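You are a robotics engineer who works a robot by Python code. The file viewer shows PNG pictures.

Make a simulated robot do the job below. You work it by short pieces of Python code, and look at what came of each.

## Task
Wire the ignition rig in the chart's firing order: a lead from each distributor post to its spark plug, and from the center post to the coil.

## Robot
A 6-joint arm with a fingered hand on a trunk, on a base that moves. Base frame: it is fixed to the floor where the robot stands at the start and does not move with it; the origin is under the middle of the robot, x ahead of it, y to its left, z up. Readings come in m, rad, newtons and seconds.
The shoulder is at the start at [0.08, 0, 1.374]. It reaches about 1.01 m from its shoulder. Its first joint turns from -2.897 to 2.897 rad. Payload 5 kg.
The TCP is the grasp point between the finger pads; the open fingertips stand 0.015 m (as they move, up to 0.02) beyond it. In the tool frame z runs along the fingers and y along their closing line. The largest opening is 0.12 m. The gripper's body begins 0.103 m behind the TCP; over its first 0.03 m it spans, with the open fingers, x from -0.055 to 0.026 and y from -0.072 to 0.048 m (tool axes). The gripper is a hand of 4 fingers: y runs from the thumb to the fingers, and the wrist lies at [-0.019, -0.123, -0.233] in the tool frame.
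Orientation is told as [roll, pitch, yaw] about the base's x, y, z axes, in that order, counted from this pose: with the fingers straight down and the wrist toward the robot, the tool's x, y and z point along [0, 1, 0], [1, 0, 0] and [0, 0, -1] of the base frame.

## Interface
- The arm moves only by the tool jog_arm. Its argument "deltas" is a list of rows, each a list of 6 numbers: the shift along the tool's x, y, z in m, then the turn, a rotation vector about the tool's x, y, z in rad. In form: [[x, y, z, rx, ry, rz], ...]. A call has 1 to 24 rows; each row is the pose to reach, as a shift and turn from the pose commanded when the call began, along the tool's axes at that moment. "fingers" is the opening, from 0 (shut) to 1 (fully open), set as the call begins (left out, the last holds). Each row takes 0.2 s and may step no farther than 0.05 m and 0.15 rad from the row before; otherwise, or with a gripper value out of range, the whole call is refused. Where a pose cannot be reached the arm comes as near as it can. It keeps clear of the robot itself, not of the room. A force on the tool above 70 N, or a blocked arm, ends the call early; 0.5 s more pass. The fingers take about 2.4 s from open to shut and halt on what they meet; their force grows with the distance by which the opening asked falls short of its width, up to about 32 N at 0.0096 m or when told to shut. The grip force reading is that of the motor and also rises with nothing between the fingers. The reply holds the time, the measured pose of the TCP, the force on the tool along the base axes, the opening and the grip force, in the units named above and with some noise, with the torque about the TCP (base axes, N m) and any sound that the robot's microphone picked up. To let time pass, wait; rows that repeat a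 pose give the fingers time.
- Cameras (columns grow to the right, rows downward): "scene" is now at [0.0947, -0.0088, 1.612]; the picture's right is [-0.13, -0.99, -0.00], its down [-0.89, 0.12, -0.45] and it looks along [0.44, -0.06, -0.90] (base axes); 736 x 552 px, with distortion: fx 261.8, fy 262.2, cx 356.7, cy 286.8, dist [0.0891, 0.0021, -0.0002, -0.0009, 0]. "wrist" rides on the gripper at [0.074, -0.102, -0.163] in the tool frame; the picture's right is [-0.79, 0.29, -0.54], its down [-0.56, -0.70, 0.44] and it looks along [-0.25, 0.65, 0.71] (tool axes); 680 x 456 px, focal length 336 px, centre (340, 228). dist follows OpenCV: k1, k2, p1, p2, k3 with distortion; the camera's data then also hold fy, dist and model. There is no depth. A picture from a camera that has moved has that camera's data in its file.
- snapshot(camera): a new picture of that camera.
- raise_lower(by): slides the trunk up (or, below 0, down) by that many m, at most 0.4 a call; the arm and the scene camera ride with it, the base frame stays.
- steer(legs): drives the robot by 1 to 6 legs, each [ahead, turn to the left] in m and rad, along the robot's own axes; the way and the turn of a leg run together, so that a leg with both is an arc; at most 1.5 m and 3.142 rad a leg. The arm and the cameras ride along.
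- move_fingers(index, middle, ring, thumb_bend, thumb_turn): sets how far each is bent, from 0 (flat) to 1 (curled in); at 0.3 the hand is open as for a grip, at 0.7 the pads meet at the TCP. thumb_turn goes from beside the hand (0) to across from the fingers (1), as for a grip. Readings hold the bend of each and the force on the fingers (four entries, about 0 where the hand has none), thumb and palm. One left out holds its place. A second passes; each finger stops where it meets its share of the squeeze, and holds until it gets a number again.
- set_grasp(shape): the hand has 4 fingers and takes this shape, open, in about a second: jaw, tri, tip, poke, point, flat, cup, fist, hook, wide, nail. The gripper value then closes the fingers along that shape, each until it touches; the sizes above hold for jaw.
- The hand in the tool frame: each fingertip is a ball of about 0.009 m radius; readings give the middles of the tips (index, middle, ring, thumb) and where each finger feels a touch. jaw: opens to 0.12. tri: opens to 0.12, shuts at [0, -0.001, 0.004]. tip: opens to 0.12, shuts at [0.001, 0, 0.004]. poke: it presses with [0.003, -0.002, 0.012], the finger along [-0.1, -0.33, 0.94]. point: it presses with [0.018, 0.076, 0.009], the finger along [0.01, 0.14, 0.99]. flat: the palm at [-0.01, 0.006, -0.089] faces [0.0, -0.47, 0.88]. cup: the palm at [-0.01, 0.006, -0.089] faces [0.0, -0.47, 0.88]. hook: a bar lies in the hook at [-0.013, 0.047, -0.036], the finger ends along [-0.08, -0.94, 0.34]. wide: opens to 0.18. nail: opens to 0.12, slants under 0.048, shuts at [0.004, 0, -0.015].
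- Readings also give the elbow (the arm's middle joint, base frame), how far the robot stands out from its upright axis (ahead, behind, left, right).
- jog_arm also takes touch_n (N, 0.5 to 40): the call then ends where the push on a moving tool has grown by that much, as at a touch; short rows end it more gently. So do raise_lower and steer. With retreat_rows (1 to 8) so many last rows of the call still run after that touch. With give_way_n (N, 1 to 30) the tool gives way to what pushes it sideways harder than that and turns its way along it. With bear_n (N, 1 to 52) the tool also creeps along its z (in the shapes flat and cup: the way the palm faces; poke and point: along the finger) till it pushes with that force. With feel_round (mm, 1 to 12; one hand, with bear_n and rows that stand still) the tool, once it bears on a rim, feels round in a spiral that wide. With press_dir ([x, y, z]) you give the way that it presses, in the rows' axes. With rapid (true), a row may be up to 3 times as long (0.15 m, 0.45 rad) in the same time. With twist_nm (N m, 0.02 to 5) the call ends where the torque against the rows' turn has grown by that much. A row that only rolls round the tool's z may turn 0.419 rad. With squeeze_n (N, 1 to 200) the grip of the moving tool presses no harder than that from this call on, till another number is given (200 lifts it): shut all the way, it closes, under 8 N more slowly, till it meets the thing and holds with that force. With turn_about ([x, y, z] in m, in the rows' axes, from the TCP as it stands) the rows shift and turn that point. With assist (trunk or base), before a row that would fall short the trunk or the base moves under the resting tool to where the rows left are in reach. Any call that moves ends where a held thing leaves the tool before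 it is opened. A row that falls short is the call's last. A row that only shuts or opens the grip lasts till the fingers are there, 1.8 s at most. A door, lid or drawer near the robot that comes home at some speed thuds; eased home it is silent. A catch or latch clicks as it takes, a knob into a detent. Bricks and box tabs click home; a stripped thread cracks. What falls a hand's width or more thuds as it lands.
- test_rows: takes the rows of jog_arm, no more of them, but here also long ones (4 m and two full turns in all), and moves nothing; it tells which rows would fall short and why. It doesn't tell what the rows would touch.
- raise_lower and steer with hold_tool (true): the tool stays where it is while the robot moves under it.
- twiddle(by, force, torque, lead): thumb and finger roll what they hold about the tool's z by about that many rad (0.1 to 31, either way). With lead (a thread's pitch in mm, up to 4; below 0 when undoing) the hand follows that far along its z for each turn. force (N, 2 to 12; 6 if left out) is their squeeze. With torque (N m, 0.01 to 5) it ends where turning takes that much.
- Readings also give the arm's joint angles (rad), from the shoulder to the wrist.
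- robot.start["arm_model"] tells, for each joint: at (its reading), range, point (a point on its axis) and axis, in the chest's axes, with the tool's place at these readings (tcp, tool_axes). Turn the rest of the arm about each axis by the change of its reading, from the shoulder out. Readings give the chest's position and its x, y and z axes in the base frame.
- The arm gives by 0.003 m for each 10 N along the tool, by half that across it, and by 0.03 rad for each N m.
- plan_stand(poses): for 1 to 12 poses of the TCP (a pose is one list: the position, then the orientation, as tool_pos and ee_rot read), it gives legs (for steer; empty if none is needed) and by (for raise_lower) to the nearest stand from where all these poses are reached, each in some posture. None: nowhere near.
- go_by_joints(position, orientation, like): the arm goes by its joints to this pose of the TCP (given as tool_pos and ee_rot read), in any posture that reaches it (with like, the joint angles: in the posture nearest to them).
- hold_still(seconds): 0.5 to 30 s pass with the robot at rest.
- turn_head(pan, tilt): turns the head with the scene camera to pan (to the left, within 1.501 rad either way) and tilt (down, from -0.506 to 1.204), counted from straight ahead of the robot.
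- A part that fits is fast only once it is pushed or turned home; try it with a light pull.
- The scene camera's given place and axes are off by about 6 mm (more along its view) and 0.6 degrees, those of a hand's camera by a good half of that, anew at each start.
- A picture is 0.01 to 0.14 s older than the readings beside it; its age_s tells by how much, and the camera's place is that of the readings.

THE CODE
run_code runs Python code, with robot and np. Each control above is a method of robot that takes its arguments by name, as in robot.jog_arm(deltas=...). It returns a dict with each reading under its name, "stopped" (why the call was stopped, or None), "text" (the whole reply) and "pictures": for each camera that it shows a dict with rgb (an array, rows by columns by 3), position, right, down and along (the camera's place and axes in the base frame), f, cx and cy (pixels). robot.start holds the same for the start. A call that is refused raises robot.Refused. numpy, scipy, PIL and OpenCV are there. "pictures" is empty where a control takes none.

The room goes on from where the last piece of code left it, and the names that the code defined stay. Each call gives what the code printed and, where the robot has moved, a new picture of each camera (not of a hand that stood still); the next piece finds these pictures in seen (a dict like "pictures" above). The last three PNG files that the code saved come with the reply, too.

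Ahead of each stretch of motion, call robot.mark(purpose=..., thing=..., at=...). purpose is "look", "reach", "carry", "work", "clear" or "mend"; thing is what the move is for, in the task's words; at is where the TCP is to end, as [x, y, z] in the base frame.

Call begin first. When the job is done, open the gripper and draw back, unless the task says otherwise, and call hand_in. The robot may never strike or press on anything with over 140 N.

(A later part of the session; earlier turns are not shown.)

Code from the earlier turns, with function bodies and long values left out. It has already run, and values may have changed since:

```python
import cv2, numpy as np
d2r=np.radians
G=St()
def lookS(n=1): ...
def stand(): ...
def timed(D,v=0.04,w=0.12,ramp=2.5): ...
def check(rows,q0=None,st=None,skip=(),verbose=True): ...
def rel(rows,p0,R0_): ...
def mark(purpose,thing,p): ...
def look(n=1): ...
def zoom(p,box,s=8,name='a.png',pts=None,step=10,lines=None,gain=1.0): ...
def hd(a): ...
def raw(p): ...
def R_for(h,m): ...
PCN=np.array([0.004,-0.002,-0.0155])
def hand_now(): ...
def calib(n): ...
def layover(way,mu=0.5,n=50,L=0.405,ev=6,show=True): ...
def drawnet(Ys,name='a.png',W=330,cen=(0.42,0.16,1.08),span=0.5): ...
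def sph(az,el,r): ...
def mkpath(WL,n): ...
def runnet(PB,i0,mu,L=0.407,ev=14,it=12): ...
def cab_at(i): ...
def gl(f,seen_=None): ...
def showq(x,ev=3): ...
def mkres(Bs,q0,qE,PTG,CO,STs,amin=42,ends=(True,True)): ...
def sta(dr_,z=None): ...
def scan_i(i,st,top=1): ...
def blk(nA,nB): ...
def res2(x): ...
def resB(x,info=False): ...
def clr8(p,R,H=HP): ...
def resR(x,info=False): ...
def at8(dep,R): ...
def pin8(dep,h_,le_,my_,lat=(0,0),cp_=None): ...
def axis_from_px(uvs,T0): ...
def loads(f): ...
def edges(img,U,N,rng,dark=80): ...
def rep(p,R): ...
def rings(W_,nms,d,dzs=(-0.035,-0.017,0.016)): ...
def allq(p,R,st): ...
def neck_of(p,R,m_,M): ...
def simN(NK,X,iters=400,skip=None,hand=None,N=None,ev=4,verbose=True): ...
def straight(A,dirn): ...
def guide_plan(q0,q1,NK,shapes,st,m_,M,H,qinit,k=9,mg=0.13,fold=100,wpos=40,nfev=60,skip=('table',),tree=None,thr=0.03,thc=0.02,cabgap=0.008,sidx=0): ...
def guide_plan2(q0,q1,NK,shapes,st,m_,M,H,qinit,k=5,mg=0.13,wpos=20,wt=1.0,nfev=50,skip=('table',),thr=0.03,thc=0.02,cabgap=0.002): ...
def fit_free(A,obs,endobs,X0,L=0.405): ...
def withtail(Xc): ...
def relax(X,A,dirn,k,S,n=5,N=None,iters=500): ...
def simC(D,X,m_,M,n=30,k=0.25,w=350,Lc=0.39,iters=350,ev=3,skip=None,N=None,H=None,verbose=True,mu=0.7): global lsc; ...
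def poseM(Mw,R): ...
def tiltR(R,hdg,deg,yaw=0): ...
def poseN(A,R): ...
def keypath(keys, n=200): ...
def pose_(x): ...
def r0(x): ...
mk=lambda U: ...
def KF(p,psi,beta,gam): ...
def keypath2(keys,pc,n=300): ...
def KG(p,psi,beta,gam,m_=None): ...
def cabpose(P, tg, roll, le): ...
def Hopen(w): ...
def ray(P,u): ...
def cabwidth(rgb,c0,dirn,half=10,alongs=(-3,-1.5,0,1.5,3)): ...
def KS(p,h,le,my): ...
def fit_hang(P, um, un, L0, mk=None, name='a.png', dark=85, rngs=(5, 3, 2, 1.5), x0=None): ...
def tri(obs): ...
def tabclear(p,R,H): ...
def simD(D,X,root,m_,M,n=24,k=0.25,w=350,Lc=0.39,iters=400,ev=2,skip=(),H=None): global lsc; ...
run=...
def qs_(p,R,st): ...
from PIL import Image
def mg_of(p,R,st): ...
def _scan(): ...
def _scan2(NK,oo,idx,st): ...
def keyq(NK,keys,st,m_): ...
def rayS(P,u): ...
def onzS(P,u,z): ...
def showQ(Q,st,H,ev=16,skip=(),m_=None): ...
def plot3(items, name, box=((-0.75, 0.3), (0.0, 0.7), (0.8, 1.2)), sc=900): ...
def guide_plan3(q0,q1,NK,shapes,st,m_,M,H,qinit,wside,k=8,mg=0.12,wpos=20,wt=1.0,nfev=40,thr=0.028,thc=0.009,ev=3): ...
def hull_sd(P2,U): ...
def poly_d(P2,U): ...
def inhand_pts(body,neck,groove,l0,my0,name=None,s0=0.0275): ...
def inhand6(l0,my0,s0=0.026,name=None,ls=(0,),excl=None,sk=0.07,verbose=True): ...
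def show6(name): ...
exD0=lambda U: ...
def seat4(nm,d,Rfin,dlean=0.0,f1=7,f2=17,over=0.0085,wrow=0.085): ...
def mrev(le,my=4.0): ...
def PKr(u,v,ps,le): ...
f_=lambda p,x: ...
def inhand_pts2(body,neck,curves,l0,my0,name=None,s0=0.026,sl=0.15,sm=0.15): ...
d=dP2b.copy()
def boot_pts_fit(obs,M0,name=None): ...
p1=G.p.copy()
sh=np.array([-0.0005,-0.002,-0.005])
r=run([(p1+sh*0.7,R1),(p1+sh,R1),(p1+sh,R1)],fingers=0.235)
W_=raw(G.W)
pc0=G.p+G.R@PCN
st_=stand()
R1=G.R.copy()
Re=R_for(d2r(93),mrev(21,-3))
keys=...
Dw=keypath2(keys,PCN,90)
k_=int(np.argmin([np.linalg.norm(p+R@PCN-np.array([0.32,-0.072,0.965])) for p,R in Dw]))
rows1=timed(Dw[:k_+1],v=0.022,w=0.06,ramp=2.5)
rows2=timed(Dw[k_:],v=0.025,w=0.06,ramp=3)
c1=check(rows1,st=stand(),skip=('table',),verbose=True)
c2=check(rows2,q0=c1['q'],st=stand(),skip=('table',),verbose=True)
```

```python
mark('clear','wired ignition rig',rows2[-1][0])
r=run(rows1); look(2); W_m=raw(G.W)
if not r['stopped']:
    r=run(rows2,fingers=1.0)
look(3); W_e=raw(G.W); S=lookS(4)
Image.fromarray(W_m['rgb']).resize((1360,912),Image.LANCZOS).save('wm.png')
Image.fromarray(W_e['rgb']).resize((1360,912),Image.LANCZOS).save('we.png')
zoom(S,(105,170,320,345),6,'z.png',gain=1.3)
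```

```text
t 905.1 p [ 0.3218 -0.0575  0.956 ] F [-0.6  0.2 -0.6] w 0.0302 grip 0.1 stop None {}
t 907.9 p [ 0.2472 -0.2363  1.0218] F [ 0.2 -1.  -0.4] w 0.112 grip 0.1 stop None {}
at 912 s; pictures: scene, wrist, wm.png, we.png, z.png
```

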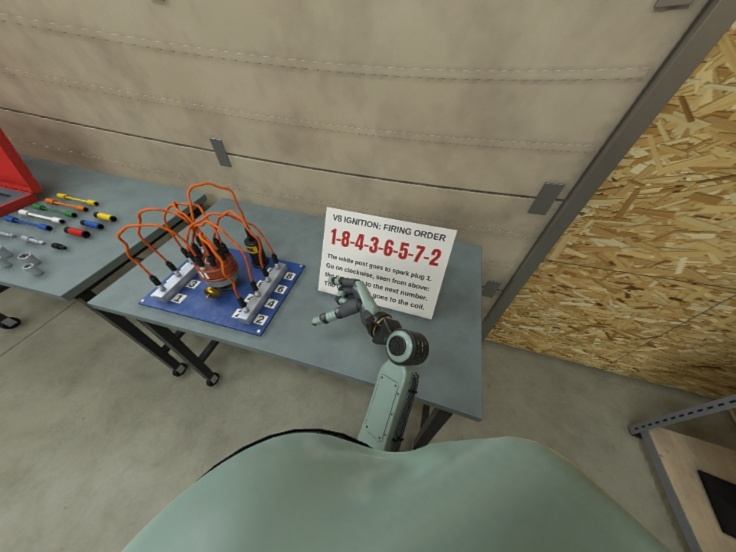

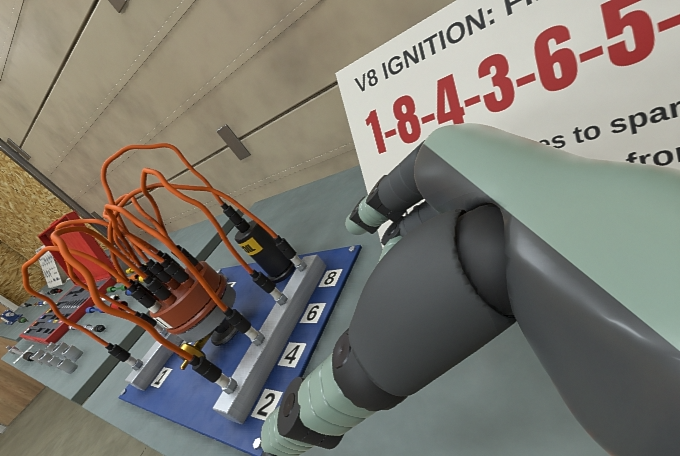

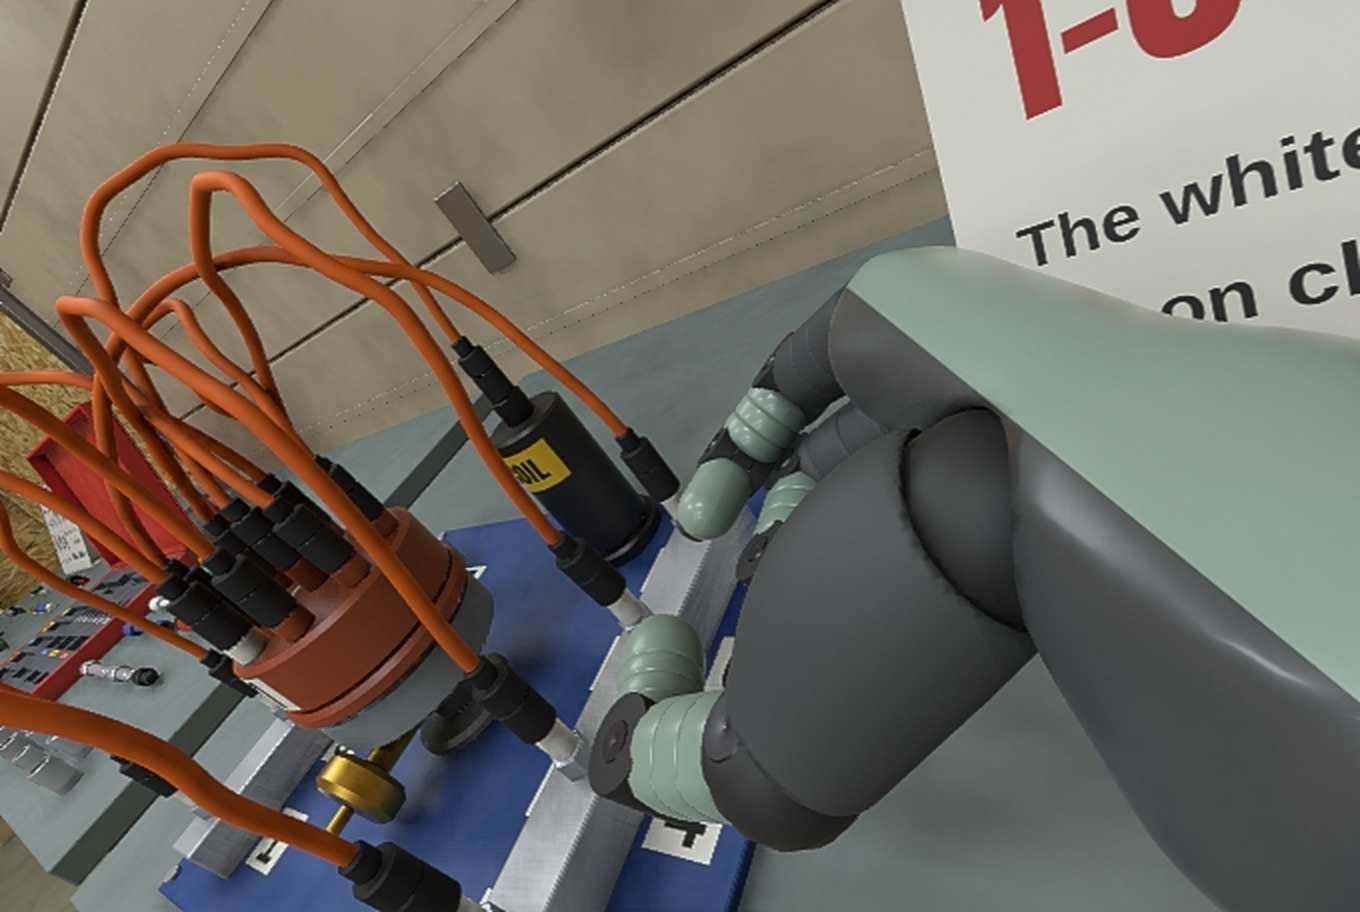

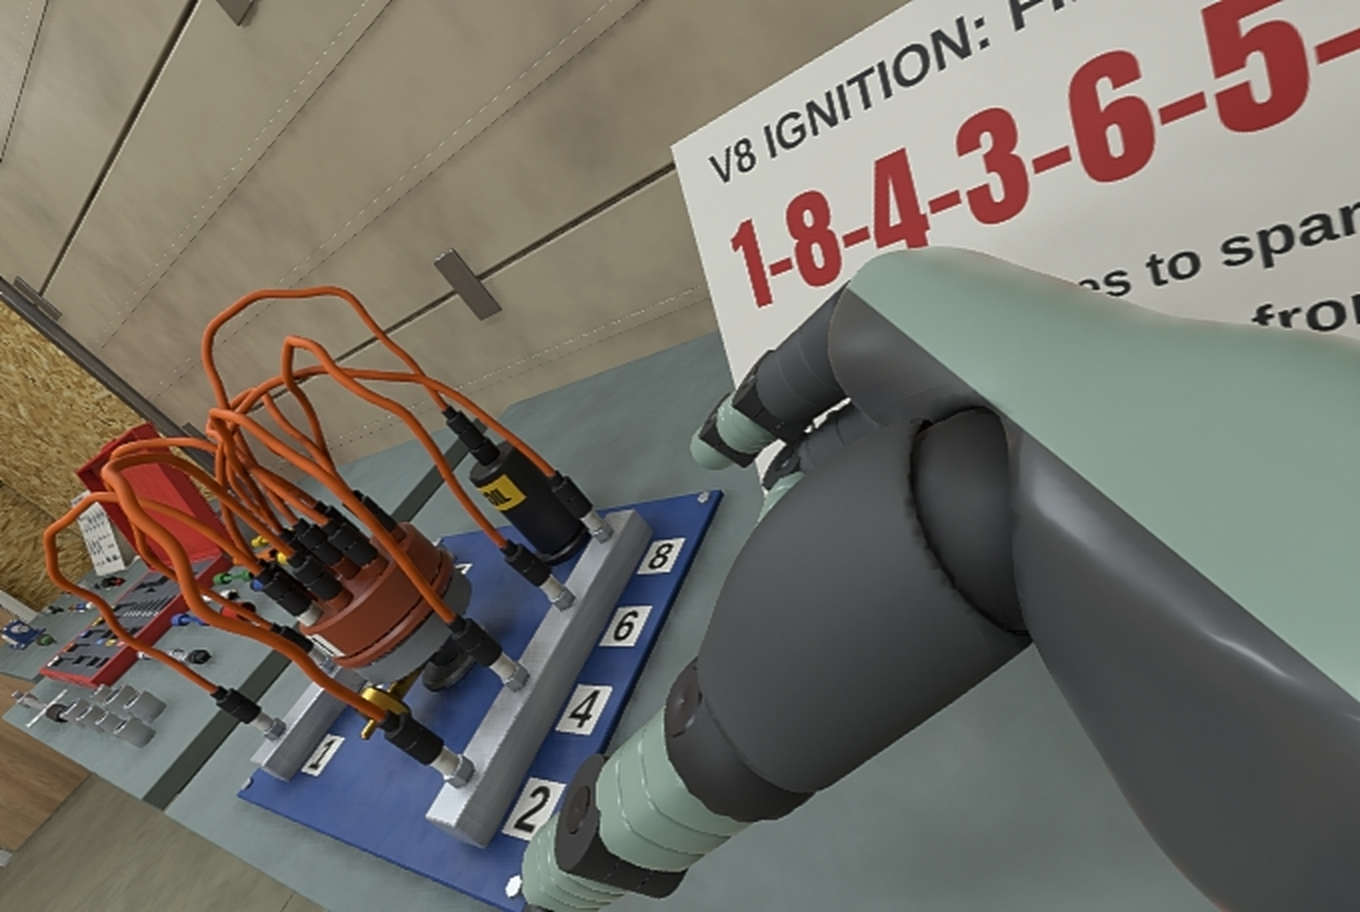

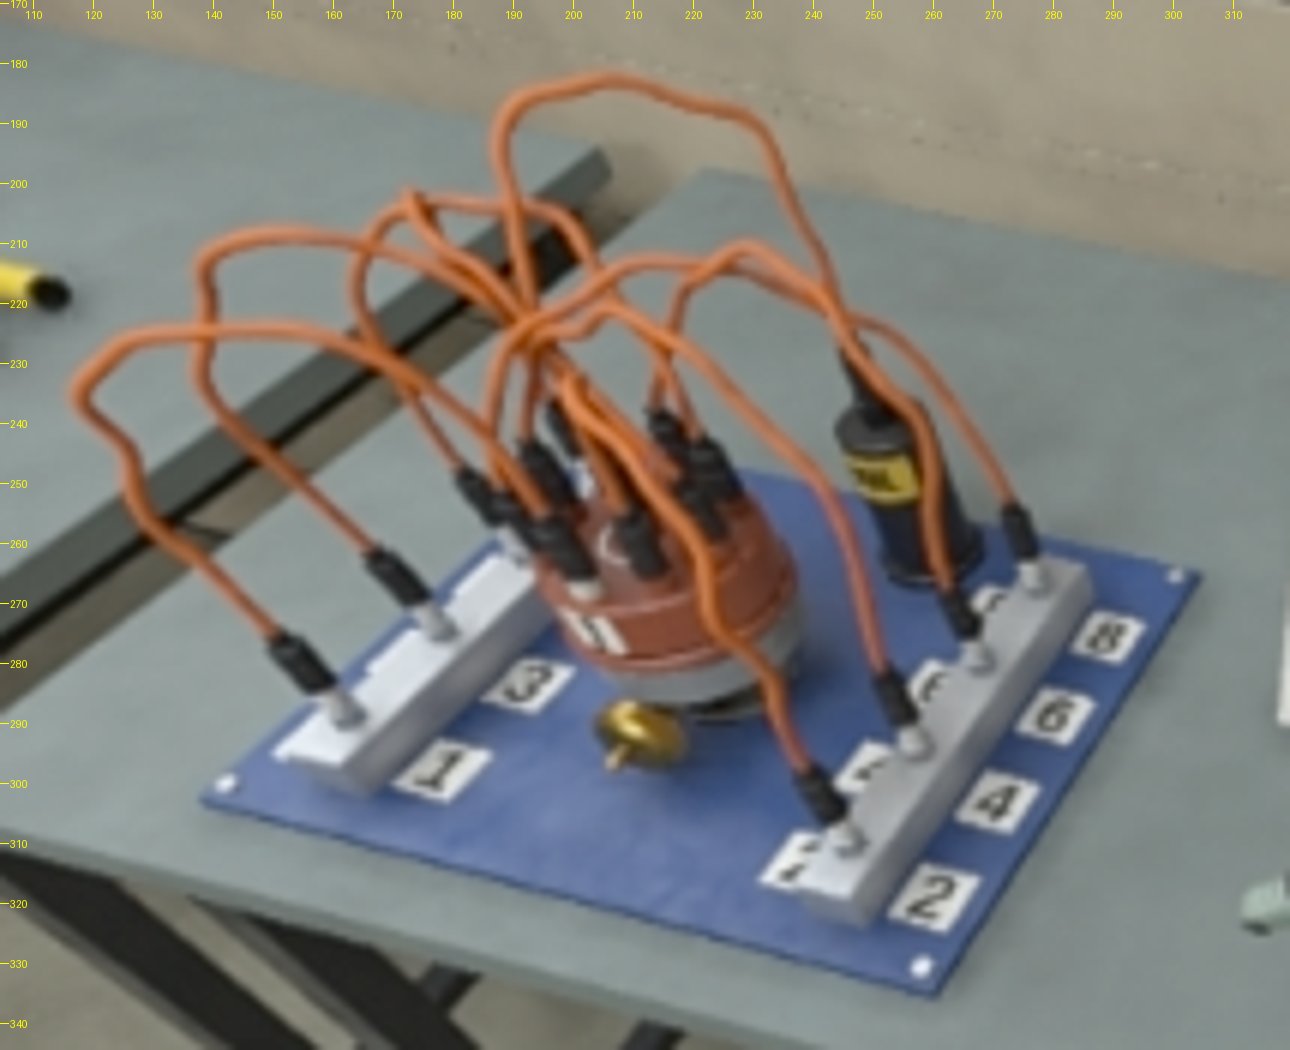

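```python
allD=['D%d'%i for i in range(8)]+['C']
zoom(W_m,(65,210,225,350),7,'z.png',gain=2.0,lines=rings(W_m,allD,d,dzs=(0.016,)))
zoom(W_e,(95,190,320,400),5,'z2.png',gain=1.7,lines=rings(W_e,allD+['K','P1','P2','P3','P4','P6','P8'],d,dzs=(0.016,)))
```

```text
at 912 s; pictures: z.png, z2.png
```

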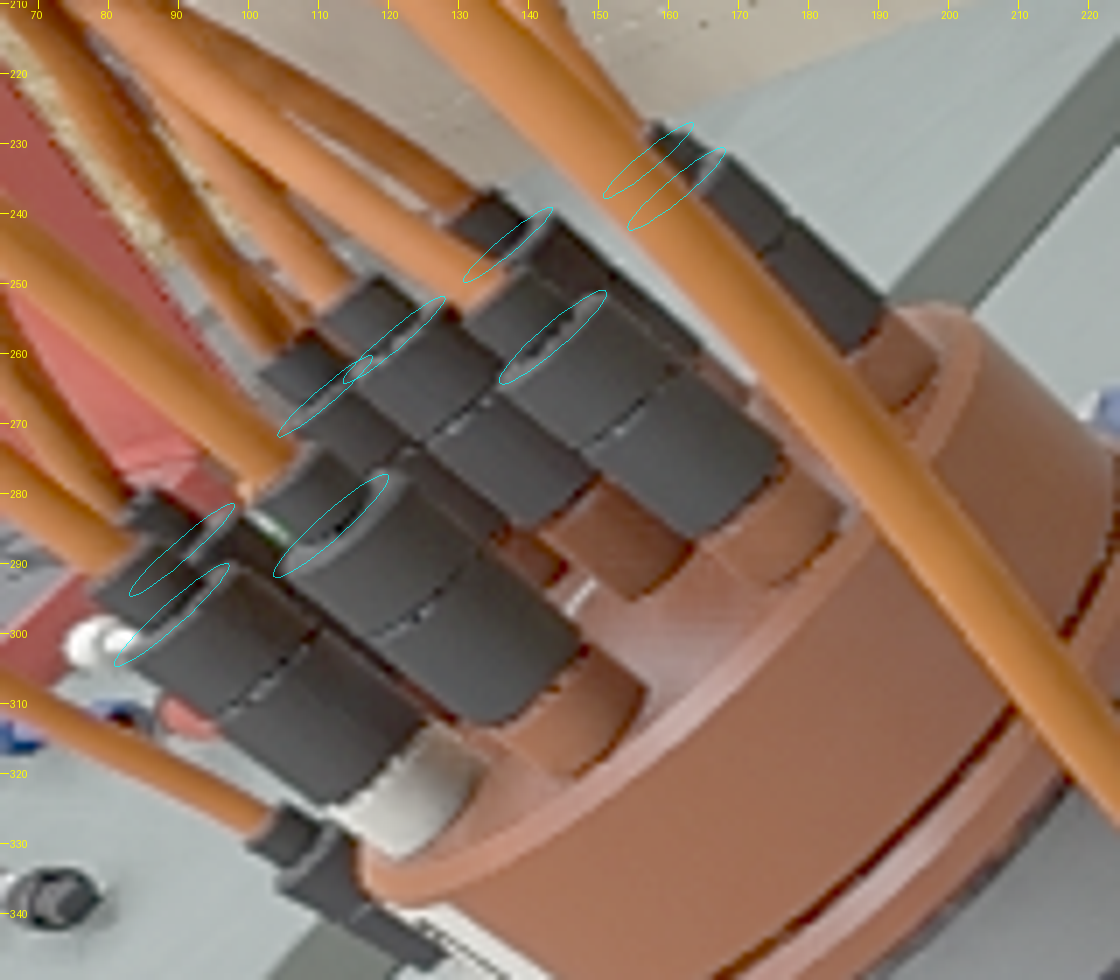

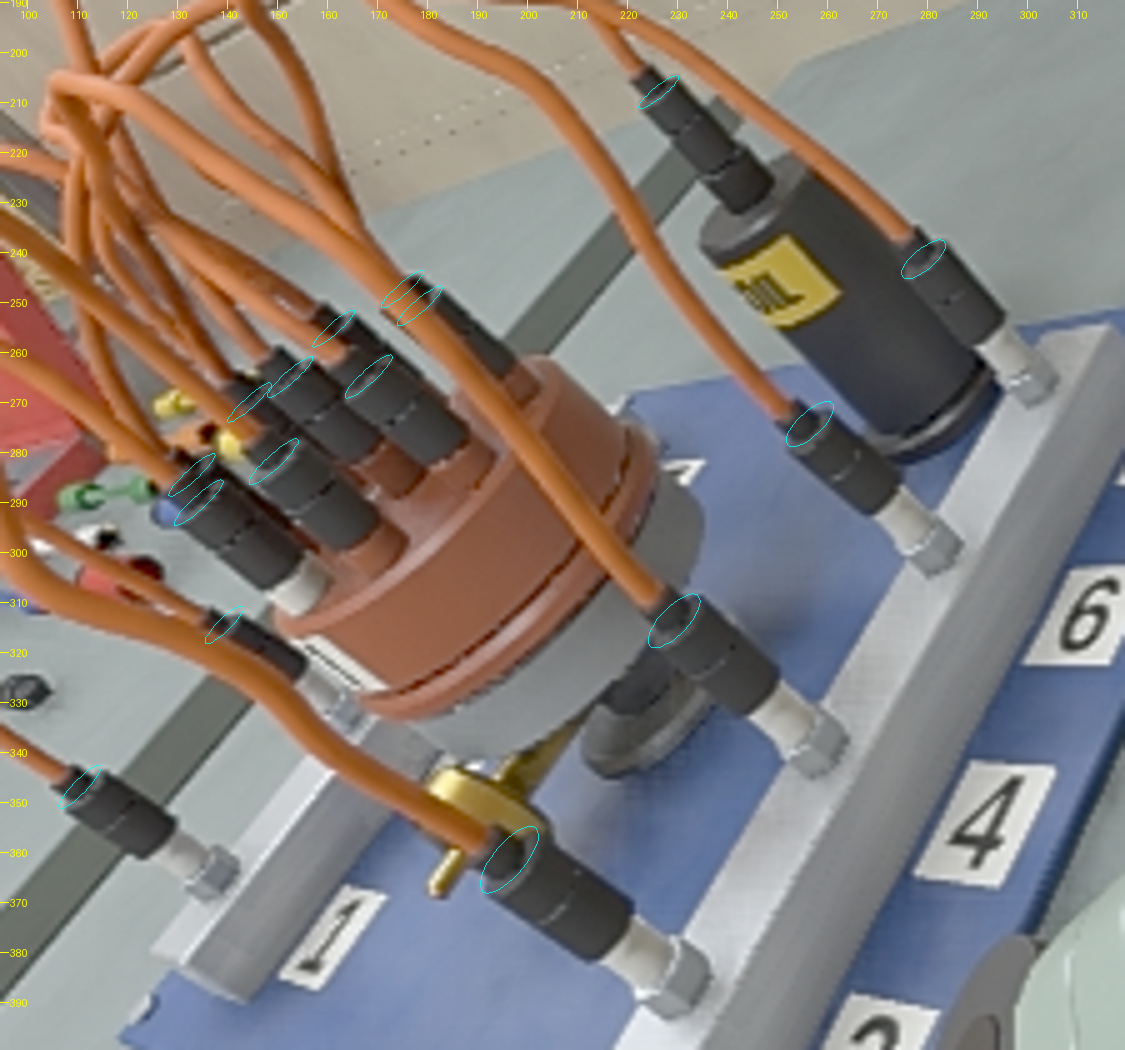

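Request:
hand_in()

```text
Handed in.
```

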